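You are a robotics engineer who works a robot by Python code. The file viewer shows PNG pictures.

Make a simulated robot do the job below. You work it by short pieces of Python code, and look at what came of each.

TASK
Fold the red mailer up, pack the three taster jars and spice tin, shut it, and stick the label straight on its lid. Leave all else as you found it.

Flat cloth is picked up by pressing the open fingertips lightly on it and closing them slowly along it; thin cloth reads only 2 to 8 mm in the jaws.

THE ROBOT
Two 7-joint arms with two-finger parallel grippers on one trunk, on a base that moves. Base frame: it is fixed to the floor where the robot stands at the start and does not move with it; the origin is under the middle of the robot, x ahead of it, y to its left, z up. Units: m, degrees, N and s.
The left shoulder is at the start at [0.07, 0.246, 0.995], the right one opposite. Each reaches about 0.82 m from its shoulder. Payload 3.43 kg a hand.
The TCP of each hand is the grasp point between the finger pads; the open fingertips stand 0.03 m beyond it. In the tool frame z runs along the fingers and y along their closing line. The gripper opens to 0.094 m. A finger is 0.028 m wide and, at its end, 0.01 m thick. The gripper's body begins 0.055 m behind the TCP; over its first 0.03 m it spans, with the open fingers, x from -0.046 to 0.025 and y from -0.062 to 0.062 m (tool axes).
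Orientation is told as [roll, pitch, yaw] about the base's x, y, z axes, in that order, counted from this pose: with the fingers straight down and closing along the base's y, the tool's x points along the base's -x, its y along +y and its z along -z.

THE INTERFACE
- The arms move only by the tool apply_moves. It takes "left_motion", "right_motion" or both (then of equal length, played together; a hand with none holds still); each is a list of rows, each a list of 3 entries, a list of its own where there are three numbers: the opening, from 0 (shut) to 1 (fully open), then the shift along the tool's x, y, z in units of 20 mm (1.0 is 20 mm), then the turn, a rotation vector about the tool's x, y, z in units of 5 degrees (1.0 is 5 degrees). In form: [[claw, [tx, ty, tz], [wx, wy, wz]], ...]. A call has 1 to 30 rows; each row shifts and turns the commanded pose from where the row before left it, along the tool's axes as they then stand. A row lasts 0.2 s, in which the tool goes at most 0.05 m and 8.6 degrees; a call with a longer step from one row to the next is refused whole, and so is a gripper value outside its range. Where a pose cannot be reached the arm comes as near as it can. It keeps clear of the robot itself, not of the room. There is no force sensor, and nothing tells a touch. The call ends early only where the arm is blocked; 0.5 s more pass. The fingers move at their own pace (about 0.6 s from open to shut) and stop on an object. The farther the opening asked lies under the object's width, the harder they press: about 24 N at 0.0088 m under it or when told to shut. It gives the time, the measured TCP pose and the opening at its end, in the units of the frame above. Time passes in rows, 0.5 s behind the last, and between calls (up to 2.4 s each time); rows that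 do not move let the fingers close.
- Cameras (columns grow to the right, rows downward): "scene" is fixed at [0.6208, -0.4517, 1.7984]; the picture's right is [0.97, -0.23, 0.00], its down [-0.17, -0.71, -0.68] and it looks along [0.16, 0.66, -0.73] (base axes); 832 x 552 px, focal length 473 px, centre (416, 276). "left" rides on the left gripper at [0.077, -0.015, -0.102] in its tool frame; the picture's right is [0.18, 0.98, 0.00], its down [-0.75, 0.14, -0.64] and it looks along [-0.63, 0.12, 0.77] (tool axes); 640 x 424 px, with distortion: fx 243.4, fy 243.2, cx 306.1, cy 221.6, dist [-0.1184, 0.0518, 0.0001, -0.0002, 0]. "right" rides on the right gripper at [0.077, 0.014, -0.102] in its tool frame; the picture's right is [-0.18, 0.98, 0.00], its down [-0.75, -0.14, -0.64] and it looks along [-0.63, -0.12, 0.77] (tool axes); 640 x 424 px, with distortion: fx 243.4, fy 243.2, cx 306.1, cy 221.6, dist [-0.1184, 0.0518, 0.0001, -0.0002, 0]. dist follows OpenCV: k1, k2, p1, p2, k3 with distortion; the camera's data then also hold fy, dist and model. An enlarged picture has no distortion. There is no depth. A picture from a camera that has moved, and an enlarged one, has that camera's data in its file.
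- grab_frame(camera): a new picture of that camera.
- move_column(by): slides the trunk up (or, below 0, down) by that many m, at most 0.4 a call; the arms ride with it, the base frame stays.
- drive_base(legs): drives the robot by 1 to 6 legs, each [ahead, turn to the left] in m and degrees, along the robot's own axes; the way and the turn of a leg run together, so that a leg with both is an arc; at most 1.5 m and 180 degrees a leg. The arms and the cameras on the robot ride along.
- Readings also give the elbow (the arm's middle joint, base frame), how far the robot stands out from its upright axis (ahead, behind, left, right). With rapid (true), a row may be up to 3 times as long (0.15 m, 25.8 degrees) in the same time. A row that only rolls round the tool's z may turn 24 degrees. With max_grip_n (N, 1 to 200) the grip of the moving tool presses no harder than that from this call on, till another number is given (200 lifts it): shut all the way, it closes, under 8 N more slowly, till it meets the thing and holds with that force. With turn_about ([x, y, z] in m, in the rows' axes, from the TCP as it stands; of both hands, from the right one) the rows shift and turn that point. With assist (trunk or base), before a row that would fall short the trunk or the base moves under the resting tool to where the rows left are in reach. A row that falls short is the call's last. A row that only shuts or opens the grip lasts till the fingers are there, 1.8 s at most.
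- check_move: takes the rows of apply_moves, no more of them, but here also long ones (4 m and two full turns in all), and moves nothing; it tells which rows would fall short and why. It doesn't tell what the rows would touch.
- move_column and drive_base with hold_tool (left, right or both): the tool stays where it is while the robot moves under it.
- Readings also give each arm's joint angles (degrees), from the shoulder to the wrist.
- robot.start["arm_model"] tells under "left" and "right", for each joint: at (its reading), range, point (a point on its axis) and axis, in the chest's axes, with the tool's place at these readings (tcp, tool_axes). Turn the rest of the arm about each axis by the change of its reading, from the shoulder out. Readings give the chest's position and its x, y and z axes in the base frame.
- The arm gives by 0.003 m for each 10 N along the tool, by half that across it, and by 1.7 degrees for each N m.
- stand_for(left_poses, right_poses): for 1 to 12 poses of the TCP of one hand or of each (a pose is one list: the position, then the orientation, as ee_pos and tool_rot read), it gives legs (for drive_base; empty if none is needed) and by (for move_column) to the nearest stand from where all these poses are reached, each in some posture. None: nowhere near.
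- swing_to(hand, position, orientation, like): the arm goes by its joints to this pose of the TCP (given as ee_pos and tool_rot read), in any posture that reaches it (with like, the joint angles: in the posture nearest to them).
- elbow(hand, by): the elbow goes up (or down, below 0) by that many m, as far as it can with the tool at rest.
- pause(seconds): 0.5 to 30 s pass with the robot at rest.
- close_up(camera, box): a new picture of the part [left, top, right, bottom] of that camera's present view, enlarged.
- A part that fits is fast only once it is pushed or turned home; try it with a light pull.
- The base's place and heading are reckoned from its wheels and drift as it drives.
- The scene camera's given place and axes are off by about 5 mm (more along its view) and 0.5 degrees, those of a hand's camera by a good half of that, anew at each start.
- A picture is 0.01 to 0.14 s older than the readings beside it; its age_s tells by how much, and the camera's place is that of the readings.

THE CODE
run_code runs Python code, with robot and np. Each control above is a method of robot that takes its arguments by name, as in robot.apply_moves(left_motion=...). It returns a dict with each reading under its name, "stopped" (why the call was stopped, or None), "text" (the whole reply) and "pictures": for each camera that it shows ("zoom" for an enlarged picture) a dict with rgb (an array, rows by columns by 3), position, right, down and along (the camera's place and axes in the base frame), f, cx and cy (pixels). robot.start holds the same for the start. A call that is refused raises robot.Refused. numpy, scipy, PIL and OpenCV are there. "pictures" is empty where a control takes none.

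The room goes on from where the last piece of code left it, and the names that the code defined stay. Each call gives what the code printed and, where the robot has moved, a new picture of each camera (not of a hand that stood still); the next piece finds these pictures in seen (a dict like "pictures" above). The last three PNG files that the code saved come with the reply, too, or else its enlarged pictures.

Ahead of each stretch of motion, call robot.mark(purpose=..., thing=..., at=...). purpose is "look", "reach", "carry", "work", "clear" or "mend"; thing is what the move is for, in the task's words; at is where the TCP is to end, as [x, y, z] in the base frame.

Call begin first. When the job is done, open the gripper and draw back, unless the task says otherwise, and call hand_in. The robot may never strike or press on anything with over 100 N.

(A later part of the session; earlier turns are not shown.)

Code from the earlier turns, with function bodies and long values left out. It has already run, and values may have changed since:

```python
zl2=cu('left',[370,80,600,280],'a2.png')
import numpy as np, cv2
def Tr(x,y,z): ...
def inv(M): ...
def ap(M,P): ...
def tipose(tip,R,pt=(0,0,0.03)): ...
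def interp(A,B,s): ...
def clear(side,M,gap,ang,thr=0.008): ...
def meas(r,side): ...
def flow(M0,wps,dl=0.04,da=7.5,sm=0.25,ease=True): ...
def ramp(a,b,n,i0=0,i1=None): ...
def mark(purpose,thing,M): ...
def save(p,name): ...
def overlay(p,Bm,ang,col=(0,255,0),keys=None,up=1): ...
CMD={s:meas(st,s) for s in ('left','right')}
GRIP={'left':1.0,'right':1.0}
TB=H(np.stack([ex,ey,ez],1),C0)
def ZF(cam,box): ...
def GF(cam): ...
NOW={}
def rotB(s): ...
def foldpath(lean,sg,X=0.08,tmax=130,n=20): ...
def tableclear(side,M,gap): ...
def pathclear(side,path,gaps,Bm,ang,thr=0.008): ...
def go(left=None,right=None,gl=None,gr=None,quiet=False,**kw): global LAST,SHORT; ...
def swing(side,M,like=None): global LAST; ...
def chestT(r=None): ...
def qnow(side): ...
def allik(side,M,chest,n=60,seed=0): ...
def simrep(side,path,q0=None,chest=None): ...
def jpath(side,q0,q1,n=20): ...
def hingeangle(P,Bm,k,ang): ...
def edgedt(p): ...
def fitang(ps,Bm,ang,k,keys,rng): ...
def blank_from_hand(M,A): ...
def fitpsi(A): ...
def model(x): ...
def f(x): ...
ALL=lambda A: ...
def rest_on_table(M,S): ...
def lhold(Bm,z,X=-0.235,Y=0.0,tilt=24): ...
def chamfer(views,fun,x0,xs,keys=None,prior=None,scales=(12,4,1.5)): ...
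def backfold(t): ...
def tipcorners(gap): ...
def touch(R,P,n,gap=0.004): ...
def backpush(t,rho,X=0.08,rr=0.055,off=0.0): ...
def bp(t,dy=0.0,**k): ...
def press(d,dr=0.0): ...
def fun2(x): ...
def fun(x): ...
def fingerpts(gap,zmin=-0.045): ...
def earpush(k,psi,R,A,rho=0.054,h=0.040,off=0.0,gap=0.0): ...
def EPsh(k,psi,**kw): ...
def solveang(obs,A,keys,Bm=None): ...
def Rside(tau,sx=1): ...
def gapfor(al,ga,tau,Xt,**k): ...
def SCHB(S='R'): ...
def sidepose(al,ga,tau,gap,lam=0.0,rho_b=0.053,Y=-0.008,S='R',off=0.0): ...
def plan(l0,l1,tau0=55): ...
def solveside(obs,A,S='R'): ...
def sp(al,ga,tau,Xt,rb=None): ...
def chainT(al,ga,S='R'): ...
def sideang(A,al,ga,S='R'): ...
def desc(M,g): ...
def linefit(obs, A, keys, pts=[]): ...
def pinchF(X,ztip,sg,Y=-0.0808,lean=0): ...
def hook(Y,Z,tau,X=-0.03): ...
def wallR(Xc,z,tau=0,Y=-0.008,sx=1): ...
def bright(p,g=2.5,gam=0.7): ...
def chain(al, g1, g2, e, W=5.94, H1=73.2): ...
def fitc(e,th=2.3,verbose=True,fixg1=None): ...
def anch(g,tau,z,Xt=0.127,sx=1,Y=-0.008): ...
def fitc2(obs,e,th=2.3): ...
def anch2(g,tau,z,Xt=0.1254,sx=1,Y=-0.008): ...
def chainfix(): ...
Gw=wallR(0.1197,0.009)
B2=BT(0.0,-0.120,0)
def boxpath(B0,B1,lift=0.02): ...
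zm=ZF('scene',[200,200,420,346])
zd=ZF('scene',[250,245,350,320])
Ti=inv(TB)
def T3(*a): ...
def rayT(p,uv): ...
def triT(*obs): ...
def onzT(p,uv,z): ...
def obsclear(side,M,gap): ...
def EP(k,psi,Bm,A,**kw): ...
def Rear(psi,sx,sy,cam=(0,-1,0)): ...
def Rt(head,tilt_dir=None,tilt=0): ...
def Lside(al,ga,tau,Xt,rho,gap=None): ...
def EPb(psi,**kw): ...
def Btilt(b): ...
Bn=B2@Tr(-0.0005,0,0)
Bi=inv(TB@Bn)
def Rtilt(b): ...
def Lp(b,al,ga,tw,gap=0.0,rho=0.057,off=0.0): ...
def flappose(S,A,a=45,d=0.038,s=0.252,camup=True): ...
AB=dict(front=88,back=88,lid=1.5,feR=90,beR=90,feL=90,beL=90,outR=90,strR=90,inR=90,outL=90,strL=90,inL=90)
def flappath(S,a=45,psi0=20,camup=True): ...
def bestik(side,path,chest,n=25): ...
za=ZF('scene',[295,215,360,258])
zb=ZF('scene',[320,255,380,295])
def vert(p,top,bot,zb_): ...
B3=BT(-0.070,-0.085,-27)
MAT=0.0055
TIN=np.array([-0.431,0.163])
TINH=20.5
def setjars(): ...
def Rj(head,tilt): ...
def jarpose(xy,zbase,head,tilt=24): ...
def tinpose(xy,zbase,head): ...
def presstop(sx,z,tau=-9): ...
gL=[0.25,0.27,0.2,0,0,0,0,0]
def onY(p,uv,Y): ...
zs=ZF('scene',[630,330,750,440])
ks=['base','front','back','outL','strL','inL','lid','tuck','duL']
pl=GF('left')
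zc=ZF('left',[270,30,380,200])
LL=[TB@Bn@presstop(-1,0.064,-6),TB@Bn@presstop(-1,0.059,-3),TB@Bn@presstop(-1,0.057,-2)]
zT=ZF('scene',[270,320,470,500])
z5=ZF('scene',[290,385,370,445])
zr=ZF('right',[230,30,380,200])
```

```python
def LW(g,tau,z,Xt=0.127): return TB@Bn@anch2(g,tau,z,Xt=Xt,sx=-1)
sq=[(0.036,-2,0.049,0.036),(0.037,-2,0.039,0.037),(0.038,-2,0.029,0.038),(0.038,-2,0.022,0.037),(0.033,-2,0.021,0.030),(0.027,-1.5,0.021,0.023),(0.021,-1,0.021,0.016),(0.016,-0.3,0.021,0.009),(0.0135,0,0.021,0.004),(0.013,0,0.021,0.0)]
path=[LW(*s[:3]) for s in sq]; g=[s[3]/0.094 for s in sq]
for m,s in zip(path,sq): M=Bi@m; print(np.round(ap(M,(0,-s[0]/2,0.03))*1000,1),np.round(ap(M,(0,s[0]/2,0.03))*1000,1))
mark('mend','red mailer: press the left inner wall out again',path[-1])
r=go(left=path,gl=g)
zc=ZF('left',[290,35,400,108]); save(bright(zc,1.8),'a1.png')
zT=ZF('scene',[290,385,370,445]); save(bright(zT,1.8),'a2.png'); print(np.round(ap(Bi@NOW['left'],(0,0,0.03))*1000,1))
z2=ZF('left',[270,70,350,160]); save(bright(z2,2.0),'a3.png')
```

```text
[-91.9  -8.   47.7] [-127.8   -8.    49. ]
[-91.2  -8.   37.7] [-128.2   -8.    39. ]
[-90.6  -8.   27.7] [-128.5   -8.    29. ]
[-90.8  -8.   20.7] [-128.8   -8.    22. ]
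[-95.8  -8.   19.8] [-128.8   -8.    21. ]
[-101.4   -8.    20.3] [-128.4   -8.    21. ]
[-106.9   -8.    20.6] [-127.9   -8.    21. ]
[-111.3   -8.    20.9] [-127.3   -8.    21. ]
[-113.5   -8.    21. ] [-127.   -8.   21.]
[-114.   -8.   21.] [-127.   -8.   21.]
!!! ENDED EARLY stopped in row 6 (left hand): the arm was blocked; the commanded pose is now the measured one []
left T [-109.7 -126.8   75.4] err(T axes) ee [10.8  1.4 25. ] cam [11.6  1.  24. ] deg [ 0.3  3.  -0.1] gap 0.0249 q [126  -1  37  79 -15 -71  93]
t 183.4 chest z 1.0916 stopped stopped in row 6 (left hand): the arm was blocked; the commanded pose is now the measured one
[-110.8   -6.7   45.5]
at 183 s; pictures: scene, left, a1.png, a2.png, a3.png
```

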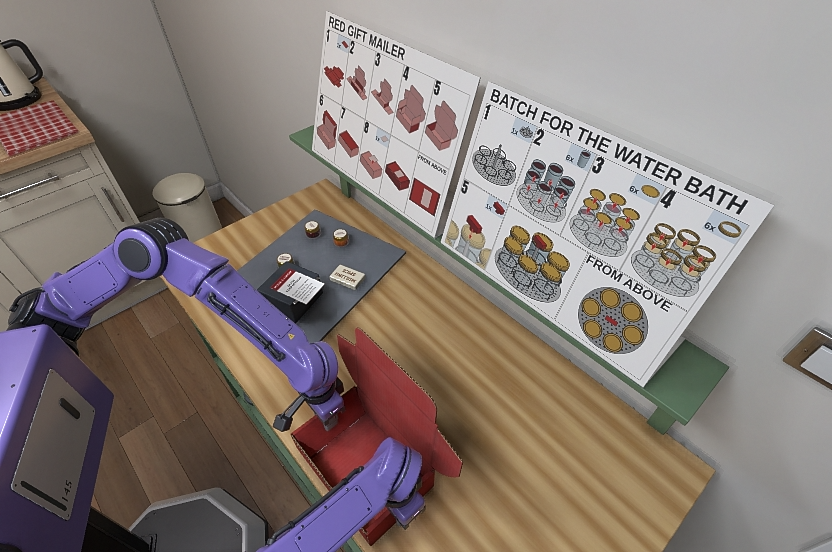

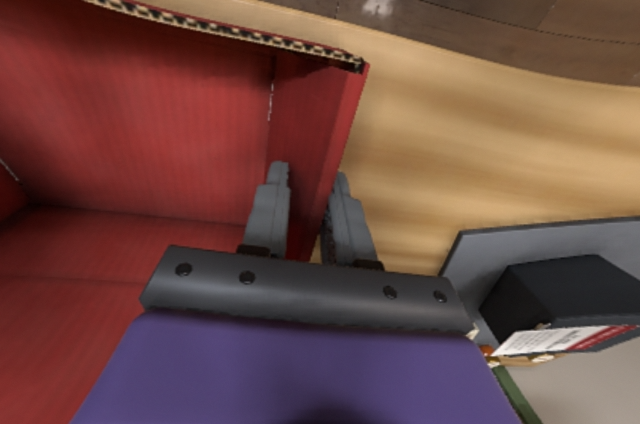

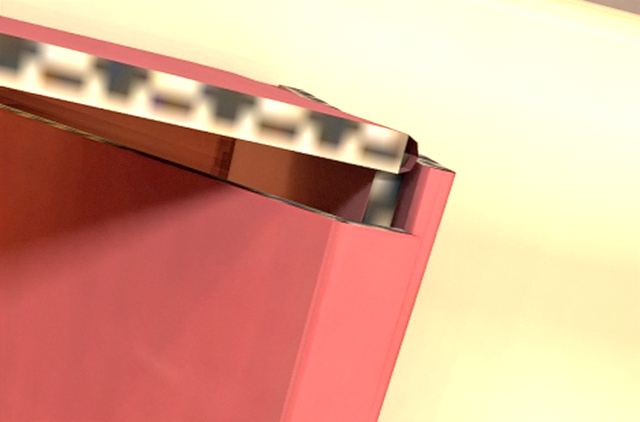

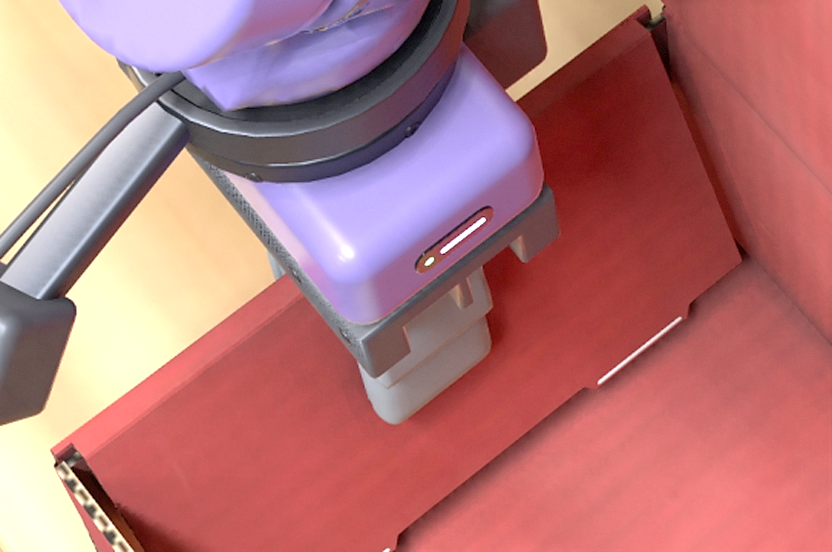

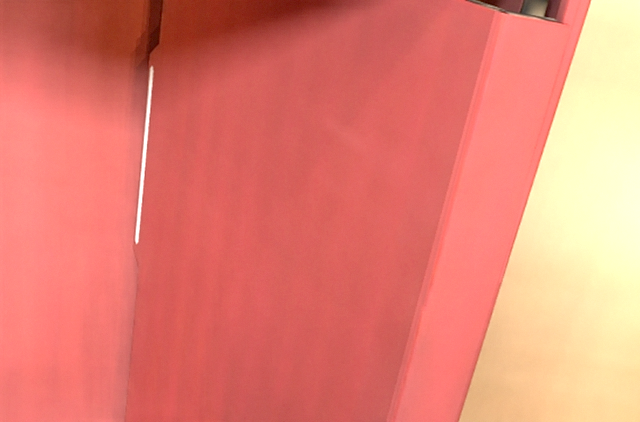

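```python
print(LAST['text'][:600])
Me=meas(LAST,'left'); Mc=NOW['left'].copy(); Mc[:3,3]=0.6*Mc[:3,3]+0.4*Me[:3,3]; CMD['left']=Mc; GRIP['left']=0.023/0.094
Mb=Bi@Mc; print(np.round(Mb,4))
sq=[(0.033,0,0.047,0.033,0.129),(0.035,1,0.043,0.035,0.130),(0.0375,1,0.036,0.0375,0.130),(0.0395,1,0.028,0.0395,0.130),(0.040,0,0.021,0.040,0.130)]
path=[LW(s[0],s[1],s[2],Xt=s[4]) for s in sq]; g=[s[3]/0.094 for s in sq]
mark('mend','red mailer: finger to the foot of the left inner wall',path[-1])
r=go(left=path[:3],gl=g[:3])
e=(NOW['left'][:3,3]-CMD['left'][:3,3])[2]
if not SHORT and e<0.004: r=go(left=path[3:],gl=g[3:])
print(np.round(ap(Bi@NOW['left'],(0,0,0.03))*1000,1))
zT=ZF('scene',[290,385,370,445]); save(bright(zT,1.8),'a2.png')
```

```text
time: 183.4
left_ee_pos: [0.5364, 0.0362, 0.898]
left_tool_rot: [3.1, -0.3, 28.7]
left_finger_gap: 0.0249
left_joint angles: [126.2, -1.4, 36.6, 79.1, -15.3, -71.4, 93.3]
left_elbow: [0.3166, 0.2241, 1.2436]
right_ee_pos: [0.6451, -0.1691, 0.8596]
right_tool_rot: [-0.7, 0.0, 28.8]
right_finger_gap: 0.0134
right_joint angles: [96.9, 19.2, 66.6, 54.5, -45.4, -92.0, 30.7]
right_elbow: [0.3515, -0.3157, 1.1146]
left joints allow a turn about the tool's z of: [320.0, -90.0]
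trunk travel left (down, up): [-0.675, 0.165]
robot x, y, heading: [-0.0004, 0.0012, 0.0]
stands out: [0.703, 0.272, 0.311, 0.
[[-0.0019 -0.9986 -0.0527 -0.1094]
 [-1.      0.0016  0.0053 -0.0067]
 [-0.0052  0.0528 -0.9986  0.0756]
 [ 0.      0.      0.      1.    ]]
left T [-112.3 -127.1   63.3] err(T axes) ee [ 0.7  1.3 -2.6] cam [-0.5  0.7 -3.3] deg [-0.1 -0.6  0. ] gap 0.0377 q [126   1  36  83 -19 -63  91]
t 185.2 chest z 1.0929 stopped None
left T [-110.  -127.4   47.4] err(T axes) ee [ 0.7  1.8 -3.8] cam [ 0.4 -0.2 -3.5] deg [-0.1 -0.9 -0.1] gap 0.04 q [124   0  36  82 -19 -62  91]
t 186.2 chest z 1.0929 stopped None
[-109.    -7.5   17.4]
at 186 s; pictures: scene, left, a2.png
```

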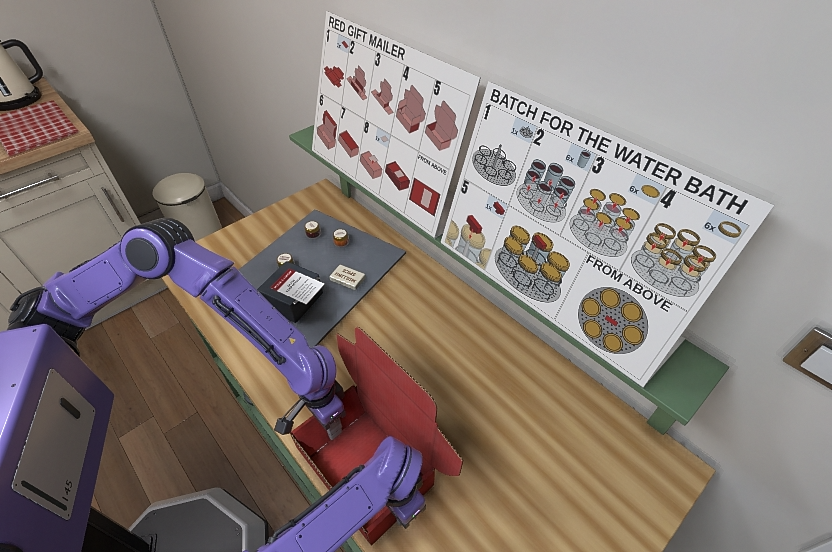

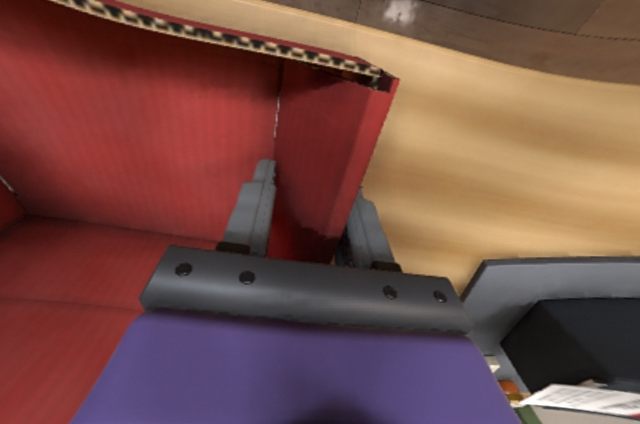

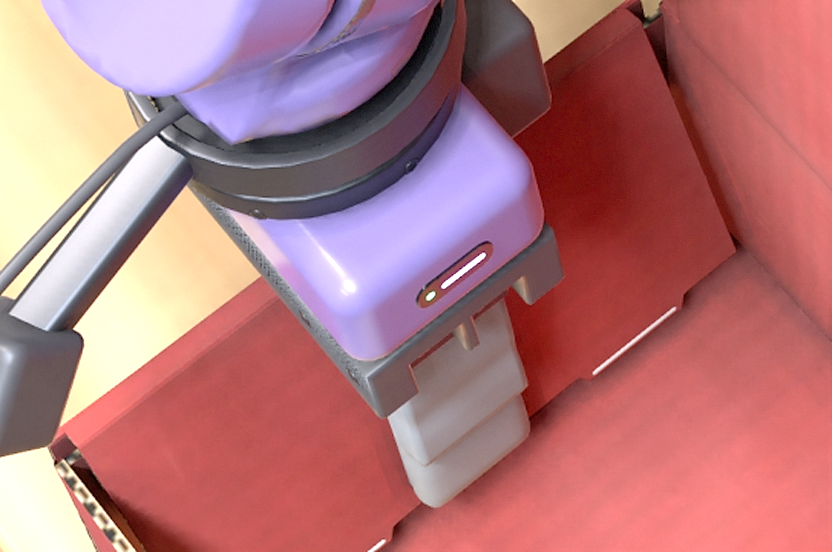

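```python
def resync(side,dz=0):
    Me=meas(LAST,side); Mc=interp(NOW[side],Me,0.4); Mc[2,3]+=dz; CMD[side]=Mc
resync('left',-0.0005)
sq=[(0.039,-1.5,0.019,0.037),(0.033,-2,0.019,0.030),(0.027,-1.5,0.019,0.023),(0.021,-1,0.019,0.016),(0.016,-0.3,0.019,0.009),(0.0135,0,0.019,0.004),(0.013,0,0.019,0.0)]
path=[LW(*s[:3]) for s in sq]; g=[s[3]/0.094 for s in sq]
mark('mend','red mailer: press the left inner wall out again',path[-1])
r=go(left=path,gl=g)
zc=ZF('left',[290,35,400,108]); save(bright(zc,1.8),'a1.png')
zT=ZF('scene',[290,385,370,445]); save(bright(zT,1.8),'a2.png'); print(np.round(ap(Bi@NOW['left'],(0,0,0.03))*1000,1))
z2=ZF('left',[270,70,350,160]); save(bright(z2,2.0),'a3.png')
```

```text
left T [-120.2 -128.6   48.5] err(T axes) ee [ 0.2 -0.5 -0.7] cam [ 1.1 -0.7 -0.3] deg [0.2 0.3 0.2] gap 0.0133 q [125   1  36  84 -21 -63  92]
t 188.4 chest z 1.0949 stopped None
[-119.9   -8.6   18.5]
at 188 s; pictures: scene, left, a1.png, a2.png, a3.png
```

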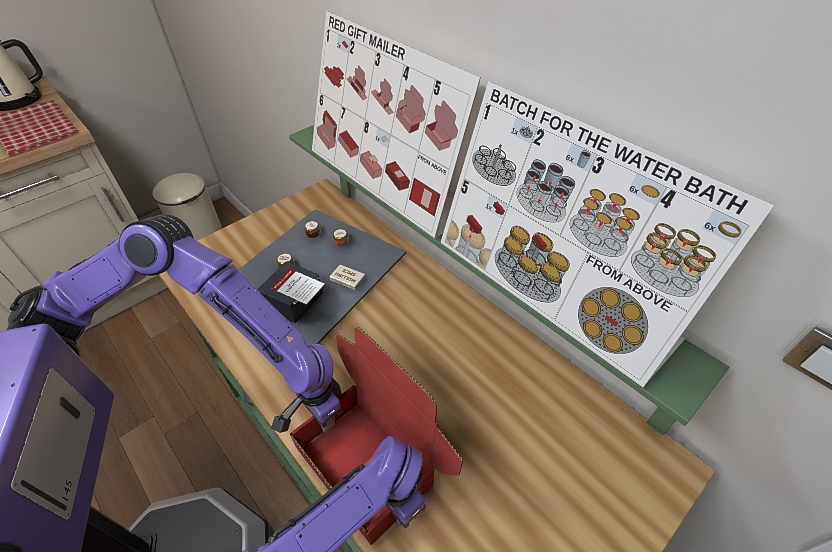

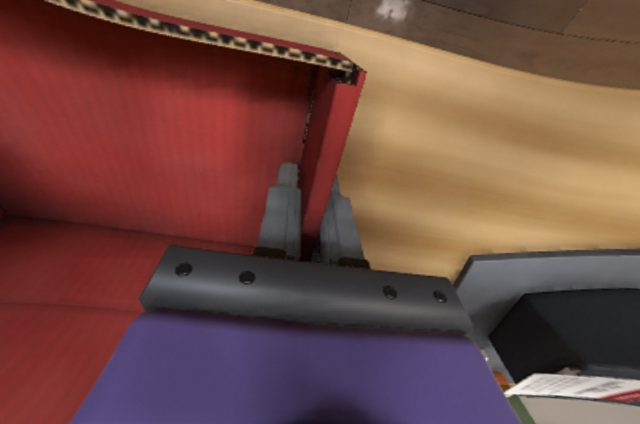

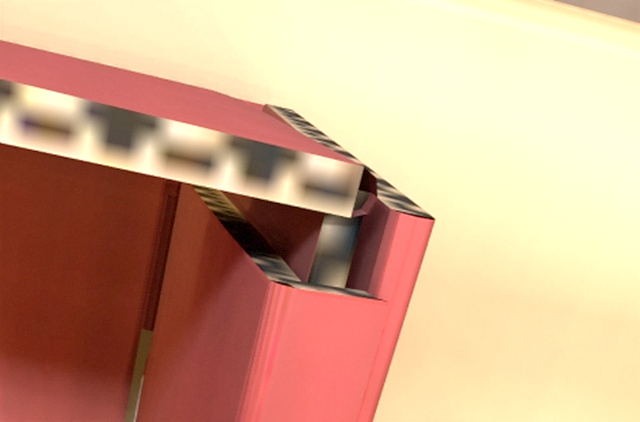

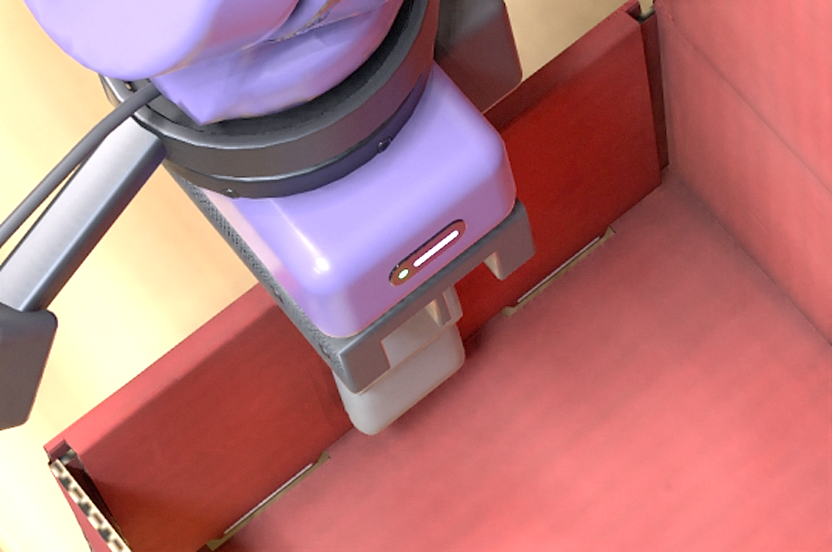

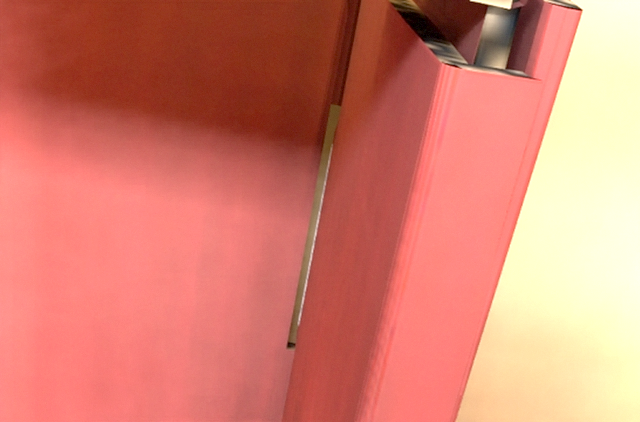

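```python
sq=[(0.013,0,0.019,0.0088),(0.013,-0.3,0.015,0.0088),(0.013,-0.6,0.011,0.0088),(0.013,-0.8,0.008,0.0088)]
path=[LW(*s[:3],Xt=0.1263) for s in sq]; g=[s[3]/0.094 for s in sq]
mark('work','red mailer: press the left tabs down into their slots',path[-1])
r=go(left=path,gl=g)
zc=ZF('left',[290,35,400,108]); save(bright(zc,1.8),'a1.png')
zT=ZF('scene',[290,385,370,445]); save(bright(zT,1.8),'a2.png'); print(np.round(ap(Bi@NOW['left'],(0,0,0.03))*1000,1))
z2=ZF('left',[270,70,350,160]); save(bright(z2,2.0),'a3.png')
```

```text
left T [-119.9 -128.2   46.9] err(T axes) ee [ 0.4 -0.   9.8] cam [ 1.2 -0.3  8.5] deg [ 0.3 -0.3  0.1] gap 0.014 q [124   0  35  83 -20 -63  92]
t 189.6 chest z 1.0962 stopped None
[-119.6   -8.    16.9]
at 190 s; pictures: scene, a1.png, a2.png, a3.png
```

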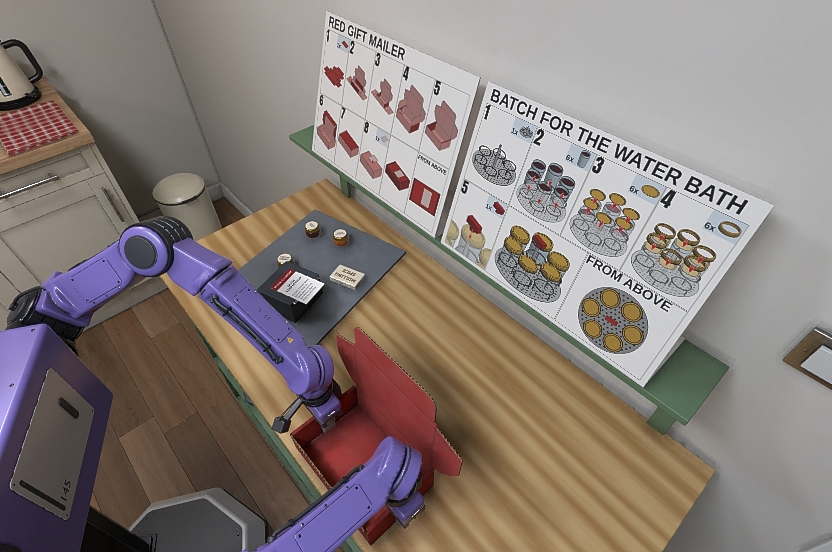

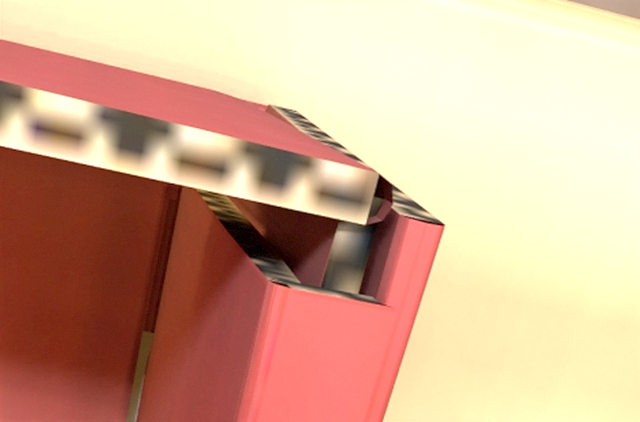

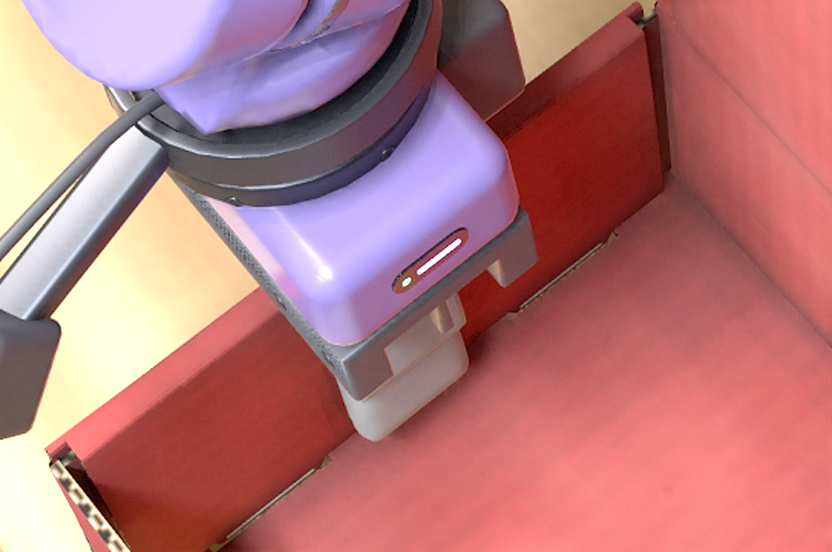

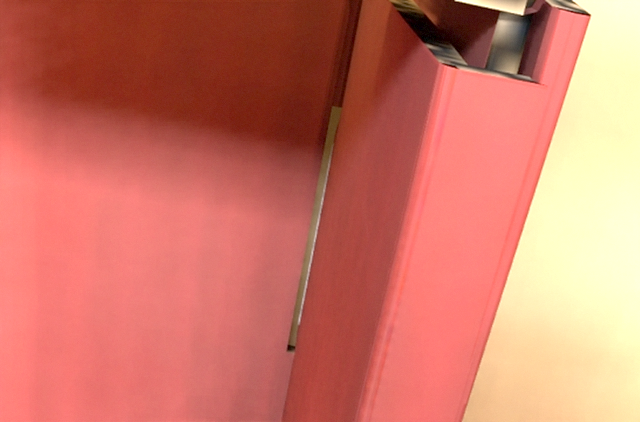

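```python
Mh=CMD['left']; Mo=TB@Bn@wallR(0.1185,0.009,sx=-1)
mark('work','red mailer: check that the left tabs hold',Mo)
r=go(left=[Mh,Mh,Mh,Mo],gl=[0.0118/0.094,0.0148/0.094,0.019/0.094,0.024/0.094])
zc=ZF('left',[290,35,400,108]); save(bright(zc,1.8),'a1.png')
zT=ZF('scene',[290,385,370,445]); save(bright(zT,1.8),'a2.png'); print(np.round(ap(Bi@NOW['left'],(0,0,0.03))*1000,1))
z2=ZF('left',[270,70,350,160]); save(bright(z2,2.0),'a3.png')
```

```text
left T [-119.2 -127.4   38.6] err(T axes) ee [-0.6  1.2  0.5] cam [ 0.1  0.3 -1. ] deg [0.  0.6 0. ] gap 0.0243 q [124   0  35  83 -20 -63  92]
t 191.2 chest z 1.0951 stopped None
[-119.    -7.4    8.6]
at 191 s; pictures: scene, left, a1.png, a2.png, a3.png
```

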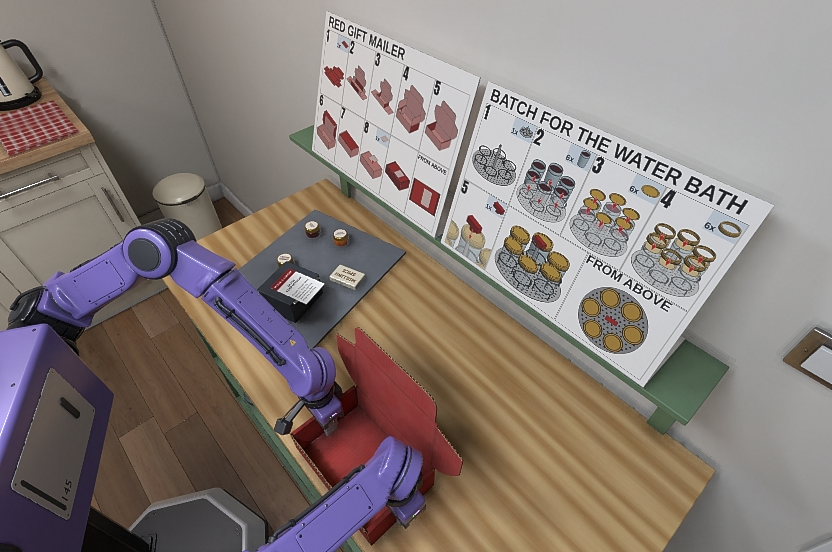

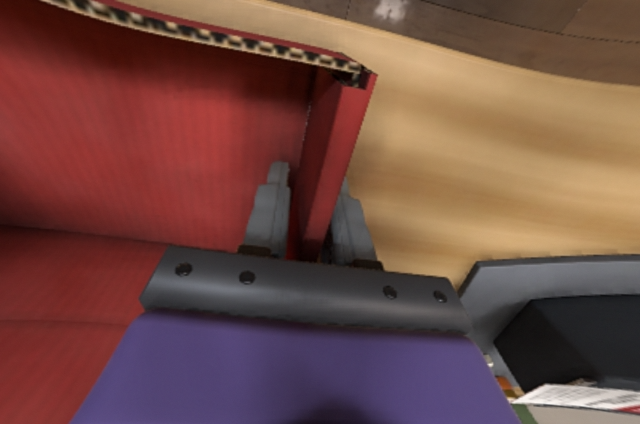

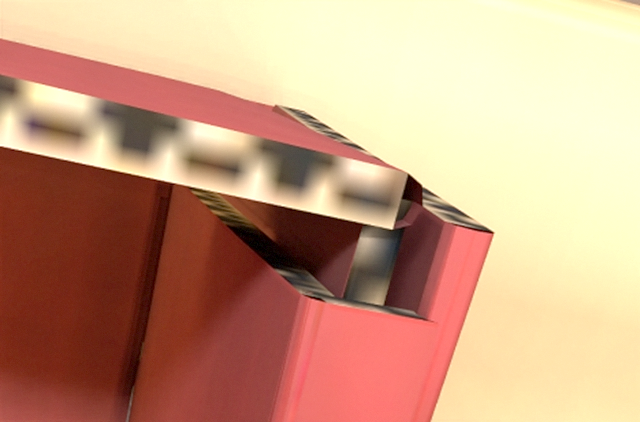

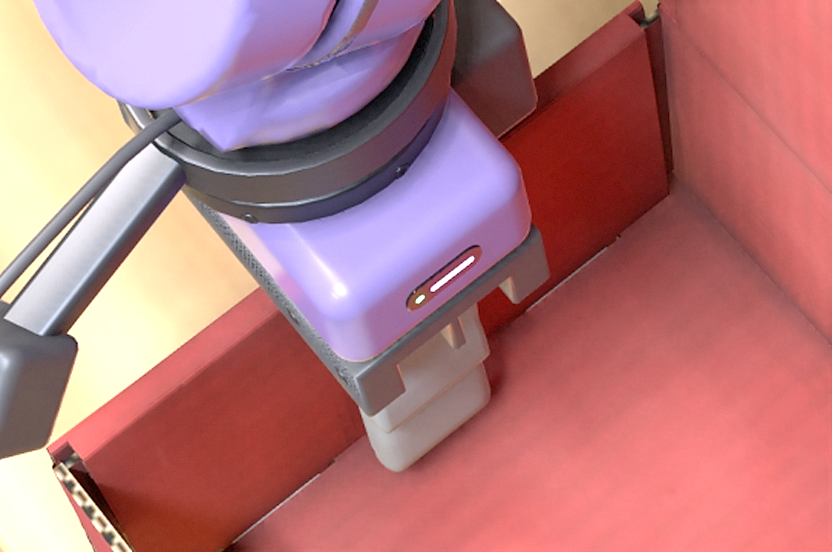

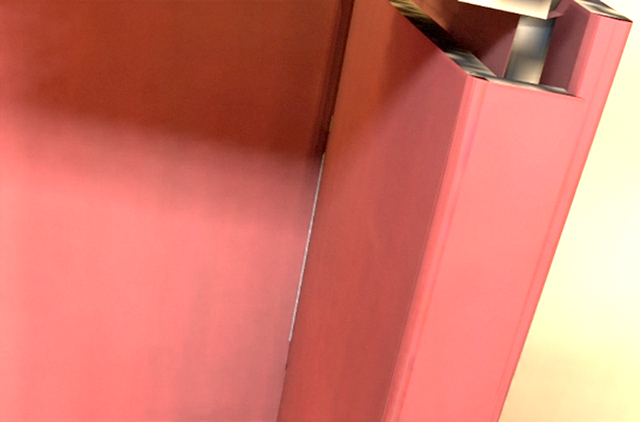

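```python
def press1(sx,z,tau=-8,gap=0.026,X=0.1212): return tipose((sx*X,-0.008,z),Rside(tau,sx),(0,sx*gap/2,0.03))
G1=0.026/0.094
LL=[TB@Bn@wallR(0.119,0.035,sx=-1),TB@Bn@wallR(0.119,0.068,sx=-1),TB@Bn@wallR(0.120,0.086,-2,sx=-1),TB@Bn@press1(-1,0.086,-6,X=0.116),TB@Bn@press1(-1,0.080),TB@Bn@press1(-1,0.074),TB@Bn@press1(-1,0.069),TB@Bn@press1(-1,0.066)]
for m in LL: M=Bi@m; print(np.round(ap(M,(0,-0.013-0.01,0.03))*1000,1),np.round(ap(M,(0,-0.013,0.03))*1000,1),np.round(ap(M,(0,0.013,0.03))*1000,1))
mark('work','red mailer: press the left wall top down',LL[-1])
r=go(left=LL,gl=G1)
zT=ZF('scene',[290,385,370,445]); save(bright(zT,1.8),'a2.png'); print(np.round(ap(Bi@NOW['left'],(0,-0.013,0.03))*1000,1))
z2=ZF('left',[230,40,380,200]); save(bright(z2,2.0),'a3.png')
```

```text
[-96.  -8.  35.] [-106.   -8.   35.] [-132.   -8.   35.]
[-96.  -8.  68.] [-106.   -8.   68.] [-132.   -8.   68.]
[-97.   -8.   85.2] [-107.    -8.    85.5] [-133.    -8.    86.5]
[-106.1   -8.    85. ] [-116.   -8.   86.] [-141.9   -8.    88.7]
[-111.3   -8.    78.6] [-121.2   -8.    80. ] [-146.9   -8.    83.6]
[-111.3   -8.    72.6] [-121.2   -8.    74. ] [-146.9   -8.    77.6]
[-111.3   -8.    67.6] [-121.2   -8.    69. ] [-146.9   -8.    72.6]
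[-111.3   -8.    64.6] [-121.2   -8.    66. ] [-146.9   -8.    69.6]
left T [-128.6 -128.7  105.2] err(T axes) ee [ 1.9 -0.9  7.8] cam [ 1.7 -0.6  7.6] deg [ 0.  -0.2 -0.1] gap 0.026 q [130  -1  36  80 -11 -80  95]
t 193.2 chest z 1.0946 stopped None
[-119.3   -8.7   73.7]
at 193 s; pictures: scene, left, a2.png, a3.png
```

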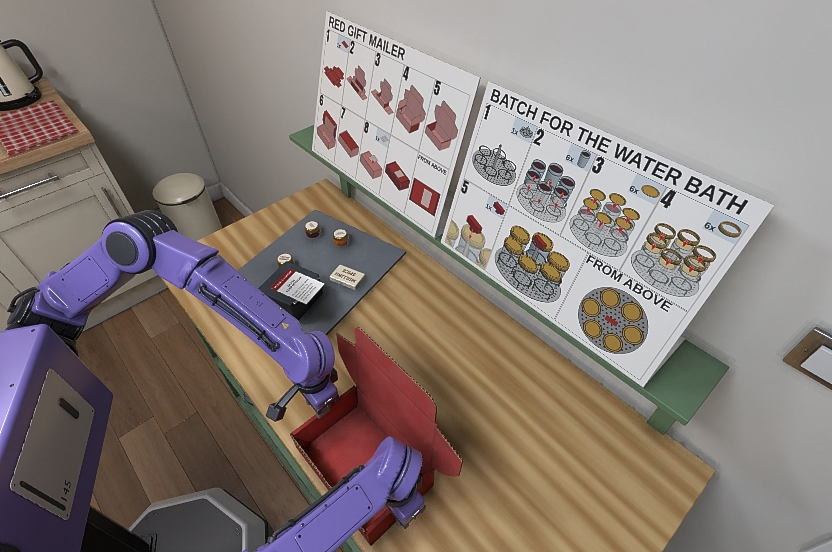

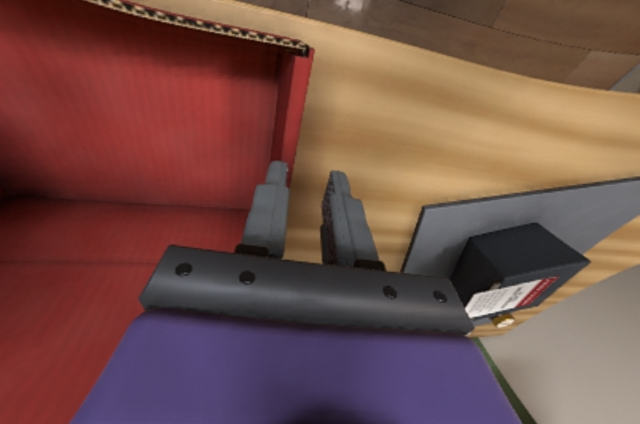

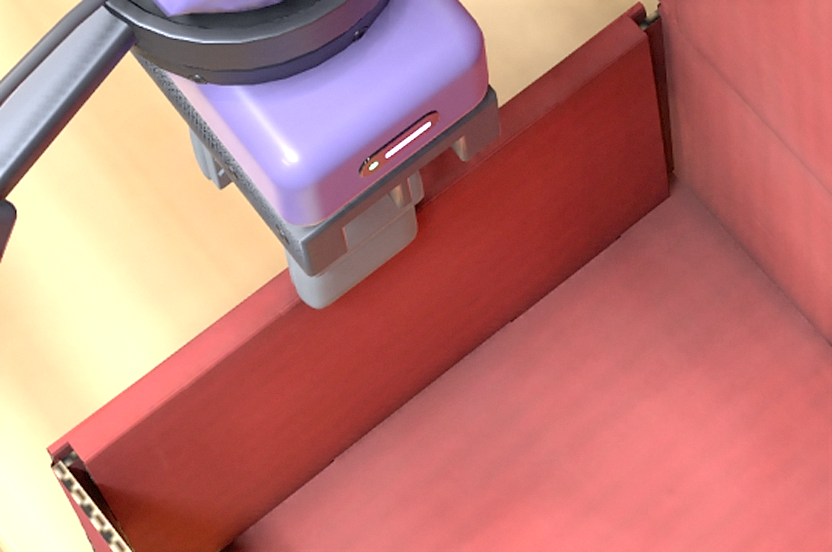

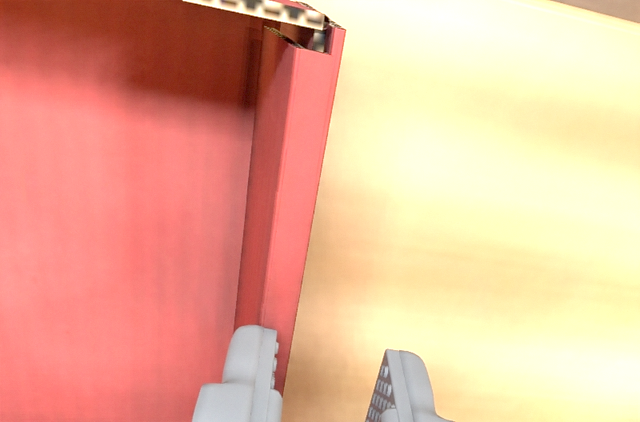

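```python
Tg=TB@tinpose(TIN,MAT,TINH+180)
Ta=TB@tipose((TIN[0],TIN[1]-0.004,MAT+0.048),Rt(TINH+180,95,5))
w=[Tr(0,0,0.05)@CMD['left'],TB@tipose((-0.26,-0.10,0.135),Rt(245,60,5)),TB@tipose((-0.395,0.10,0.135),Rt(210,95,12)),TB@tipose((-0.425,0.150,0.105),Rt(203,95,10)),Ta]
p2=flow(CMD['left'],w,dl=0.043,da=8,sm=0.12); gL=ramp(GRIP['left'],0.80,len(p2),3,9)
simrep('left',p2+[Tg]); print([obsclear('left',m,gg*0.094) for m,gg in zip(p2,gL)][-8:])
def lift(B,z): M=B.copy(); M[2,3]+=z; return M
pr_=flow(CMD['right'],[TB@lift(interp(B2,B3,0.1),0.004)@Gw,TB@lift(interp(B2,B3,0.9),0.004)@Gw,TB@lift(B3,-0.001)@Gw],dl=0.02,da=4.5,sm=0.05)
RR=[CMD['right']]*3+pr_; simrep('right',RR); print(len(p2),len(RR))
for i in range(len(RR)):
    Bm=Ti@RR[i]@inv(Gw); c=clear('left',inv(TB@Bm)@p2[i],gL[i]*0.094,AB,0.03); print(i,sorted([(float(d),a,b) for a,b,d in c])[:1],end=' ')
mark('reach','spice tin',Tg)
r=go(left=p2,gl=gL,right=RR)
Bn=B3@Tr(-0.0005,0,0); Bi=inv(TB@Bn)
zT=ZF('scene',[270,310,470,500]); save(overlay(zT,TB@Bn,dict(AB,back=87),keys=ks),'a1.png'); pl=GF('left')
save(cv2.resize(pl['rgb'],None,fx=2,fy=2,interpolation=cv2.INTER_CUBIC),'a2.png')
```

```text
left sim err 0.0002 margin [ 23  22 102  37 121  75  77] end [101  36  45  39 -28 -89 -20] max step 14.0
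[(0.053, 'tip+', 'label'), (0.048, 'tip+', 'label'), (0.048, 'tip-', 'label'), (0.039, 'tip-', 'label'), (0.029, 'tip-', 'label'), (0.026, 'tip-', 'disp'), (0.022, 'fin-', 'disp'), (0.022, 'fin-', 'disp')]
right sim err 0.0001 margin [ 67  41  81  51 118  72 103] end [103  18  61  71 -44 -85  69] max step 6.0
14 11
0 [(20.3, 'tip-', 'inL')] 1 [] 2 [] 3 [] 4 [] 5 [] 6 [] 7 [] 8 [] 9 [] 10 [] left T [-429.7  156.5   86.1] err(T axes) ee [0.2 0.2 2.5] cam [ 1.7 -0.   2.8] deg [0.  0.2 0.2] gap 0.0755 q [113  42  42  55 -36 -85 -14]
right T [  34.4 -146.4   37.9] err(T axes) ee [2.5 0.5 0.2] cam [ 0.7 -0.2 -0.3] deg [-0.3  0.2 -0.1] gap 0.0134 q [104  18  60  72 -44 -85  69]
t 197.4 chest z 1.0956 stopped None
at 197 s; pictures: scene, right, left, a1.png, a2.png
```

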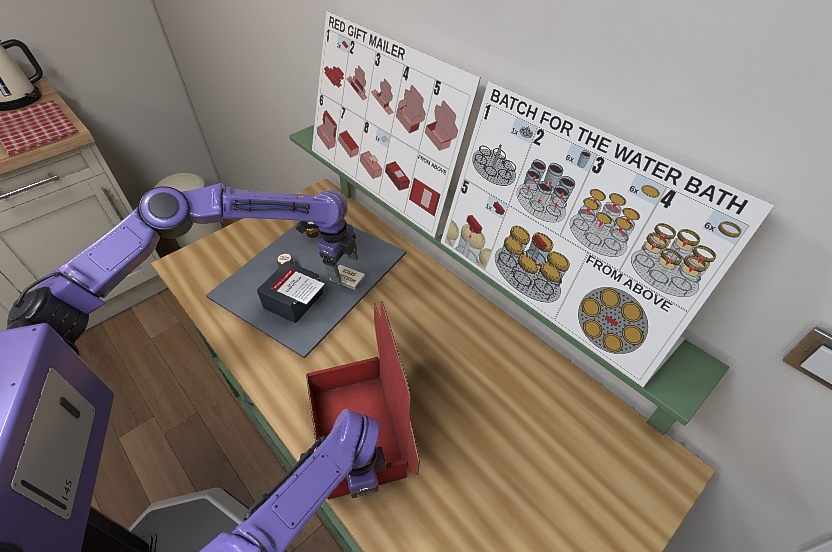

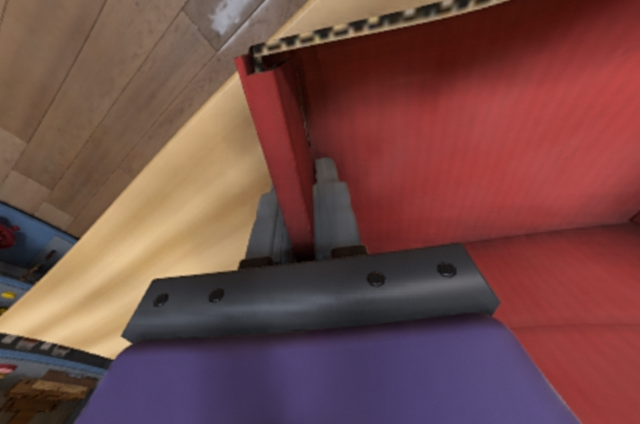

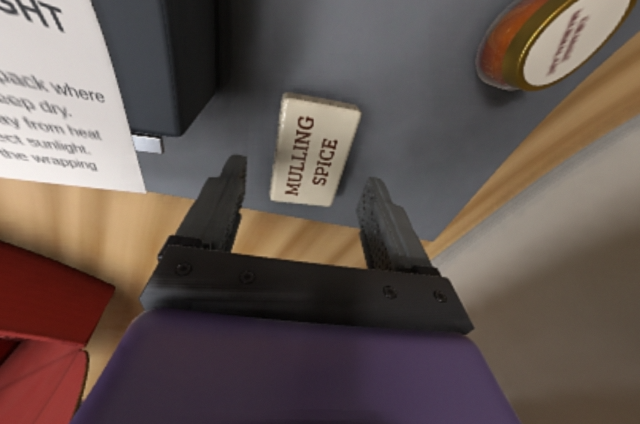

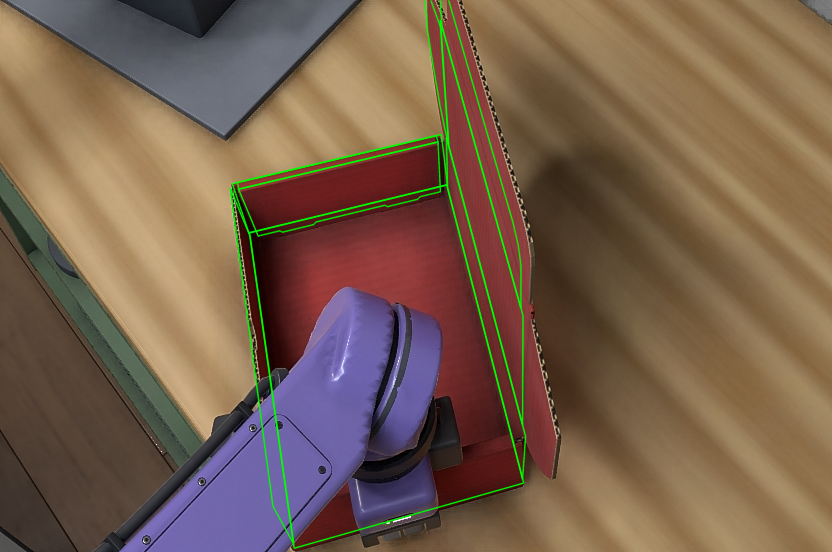

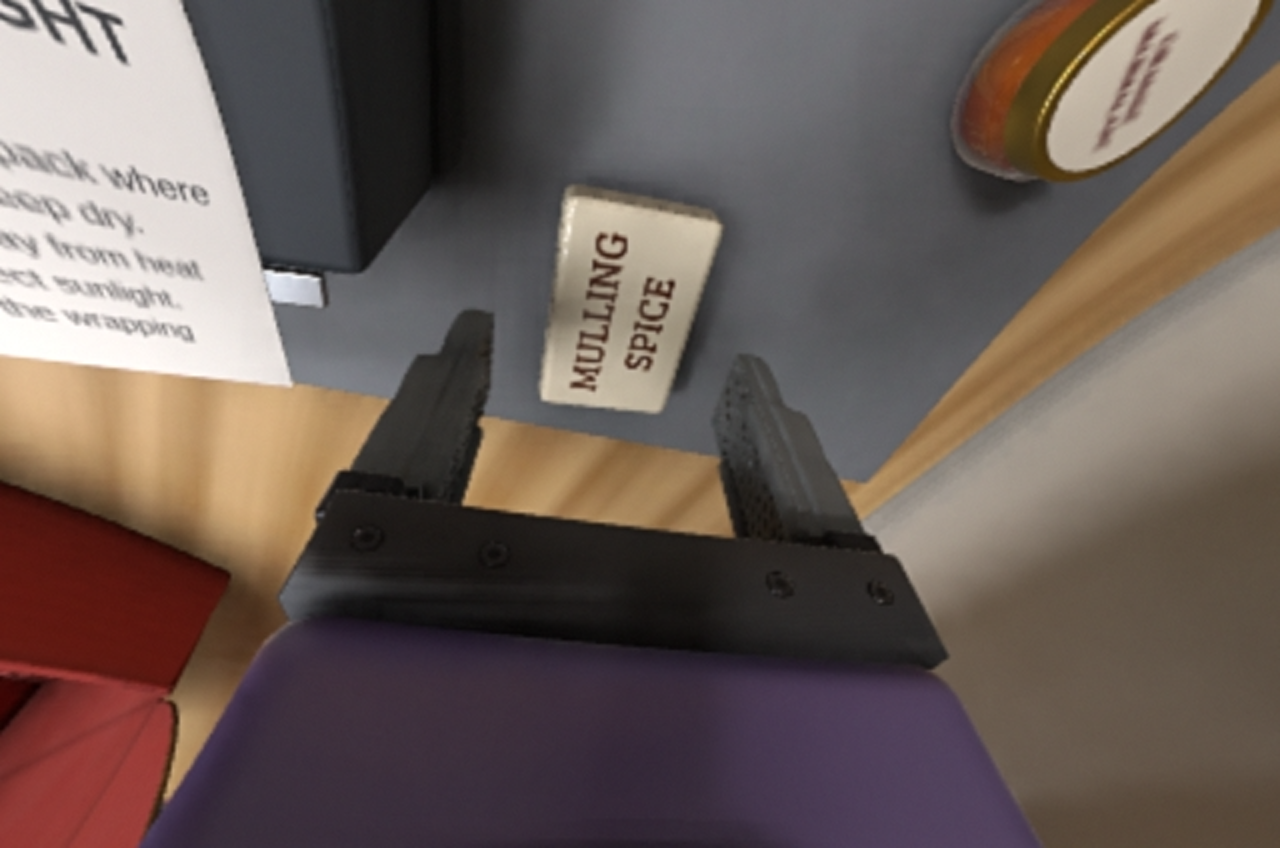

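```python
pl_tin=pl; resync('left')
h=lambda u,v:(u/2-.25,v/2-.25)
C=[triT((zb,a),(pl_tin,h(*b))) for a,b in [((277,130),(723,218)),((628,261),(660,414)),((485,440),(540,402)),((131,297),(567,190))]]
print([(np.round(c*1000,1).tolist(),round(e*1000,1)) for c,e in C]); Cc=np.array([c for c,e in C]); print(Cc.mean(0),np.degrees(np.arctan2(*(Cc[1]-Cc[0]+Cc[2]-Cc[3])[[1,0]])))
print('label corner',triT((zd,(597,287)),(pl_tin,h(291,386))),'mat corner',triT((zm,(779,196)),(pl_tin,h(868,483))))
print('orange',triT((za,(577,236)),(pl_tin,h(1145,78)),(zl2,h(677,744))))
zl_a=ZF('left',[0,60,180,210]); save(zl_a,'a3.png')
# right wall: drag down, ease open, lift, press top
def RW(g,tau,z,Xt=0.1263): return TB@B3@anch2(g,tau,z,Xt=Xt,sx=1)
RR=[RW(0.013,0,0.008),RW(0.013,-0.4,0.004),RW(0.013,-0.8,0.001),RW(0.013,-0.8,0.001),RW(0.013,-0.8,0.001),RW(0.013,-0.8,0.003),TB@B3@wallR(0.1185,0.008)]
gR=np.array([0.0088,0.0088,0.0088,0.0118,0.0148,0.019,0.025])/0.094
mark('work','red mailer: press the right tabs down into their slots',RR[-1])
r=go(right=RR,gr=gR)
zr=ZF('right',[230,30,380,200]); save(bright(zr,2.0),'a1.png')
```

```text
[([-481.6, 174.8, 20.3], np.float64(0.0)), ([-402.6, 203.5, 22.2], np.float64(0.1)), ([-384.2, 154.2, 22.1], np.float64(0.5)), ([-463.0, 125.4, 21.2], np.float64(0.2))]
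[-0.4329  0.1645  0.0214] 19.988901346265056
label corner (array([-0.3993,  0.0767,  0.08  ]), np.float64(0.0005306149592051828)) mat corner (array([-0.408 ,  0.3576,  0.003 ]), np.float64(0.0016485955760949678))
orange (array([-0.5667,  0.2419,  0.0397]), np.float64(0.0030618923235973174))
right T [  32.7 -146.1   38.2] err(T axes) ee [ 1.9 -0.6 -0.6] cam [-0.1  0.1  0.7] deg [-0.3 -0.1 -0. ] gap 0.0246 q [104  18  60  72 -44 -84  69]
t 199.5 chest z 1.0956 stopped None
at 200 s; pictures: scene, right, a3.png, a1.png
```

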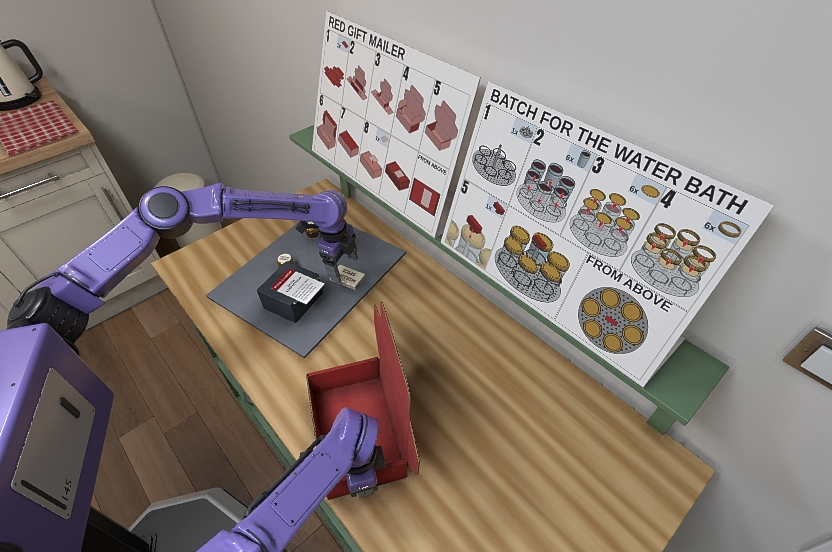

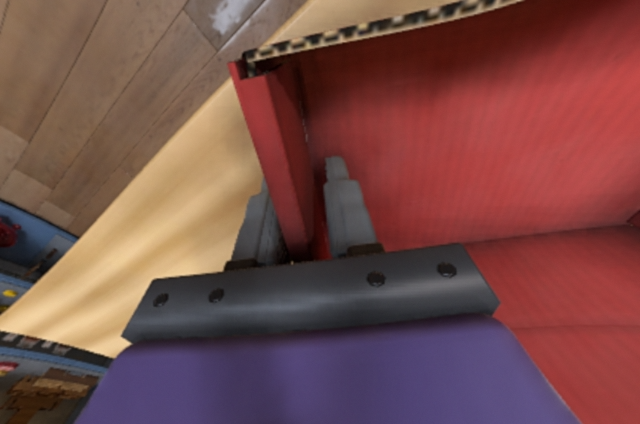

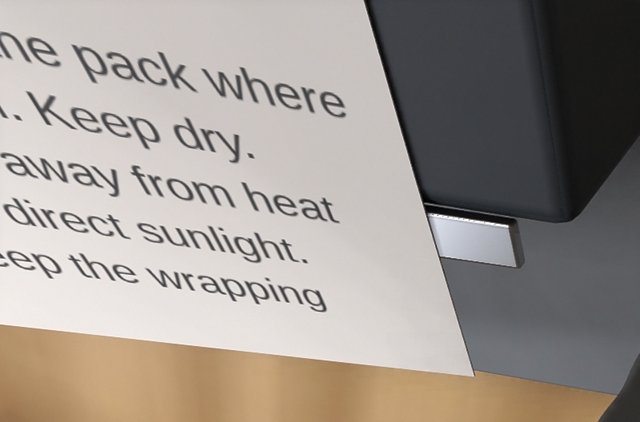

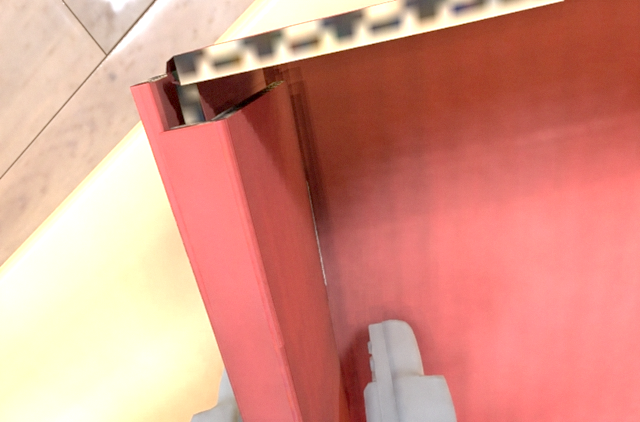

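```python
TIN=np.array([-0.4329,0.1645]); TINH=20.0; MAT=0.0045
RR=[TB@B3@wallR(0.119,0.035),TB@B3@wallR(0.119,0.068),TB@B3@wallR(0.120,0.086,-2),TB@B3@press1(1,0.086,-6,X=0.116),TB@B3@press1(1,0.080),TB@B3@press1(1,0.074),TB@B3@press1(1,0.069),TB@B3@press1(1,0.066)]
Tg=TB@tinpose(TIN,MAT+0.0005,TINH+180)
LL=flow(CMD['left'],[Tg],dl=0.014)
LL=LL+[Tg]*(9-len(LL)); gL=[0.78]*6+[0.62,0.45,0.35]
mark('work','red mailer: press the right wall top down; grip the spice tin',RR[-1])
r=go(right=RR,gr=G1,left=LL,gl=gL)
zr=ZF('right',[230,30,400,200]); save(bright(zr,2.0),'a1.png'); zT=ZF('scene',[300,350,400,420]); save(bright(zT,1.8),'a2.png')
```

```text
left T [-433.2  163.5   39.5] err(T axes) ee [-1.  -0.5  0.2] cam [ 0.1 -1.3  1.6] deg [-0.2  0.1  0.2] gap 0.0543 q [102  37  45  40 -28 -89 -21]
right T [  43.9 -149.3  106.3] err(T axes) ee [2.7 0.3 9. ] cam [1.2 2.9 8.6] deg [ 0.4  0.3 -0.1] gap 0.0254 q [112  16  59  70 -37 -97  74]
t 202.5 chest z 1.0962 stopped None
at 202 s; pictures: scene, right, left, a1.png, a2.png
```

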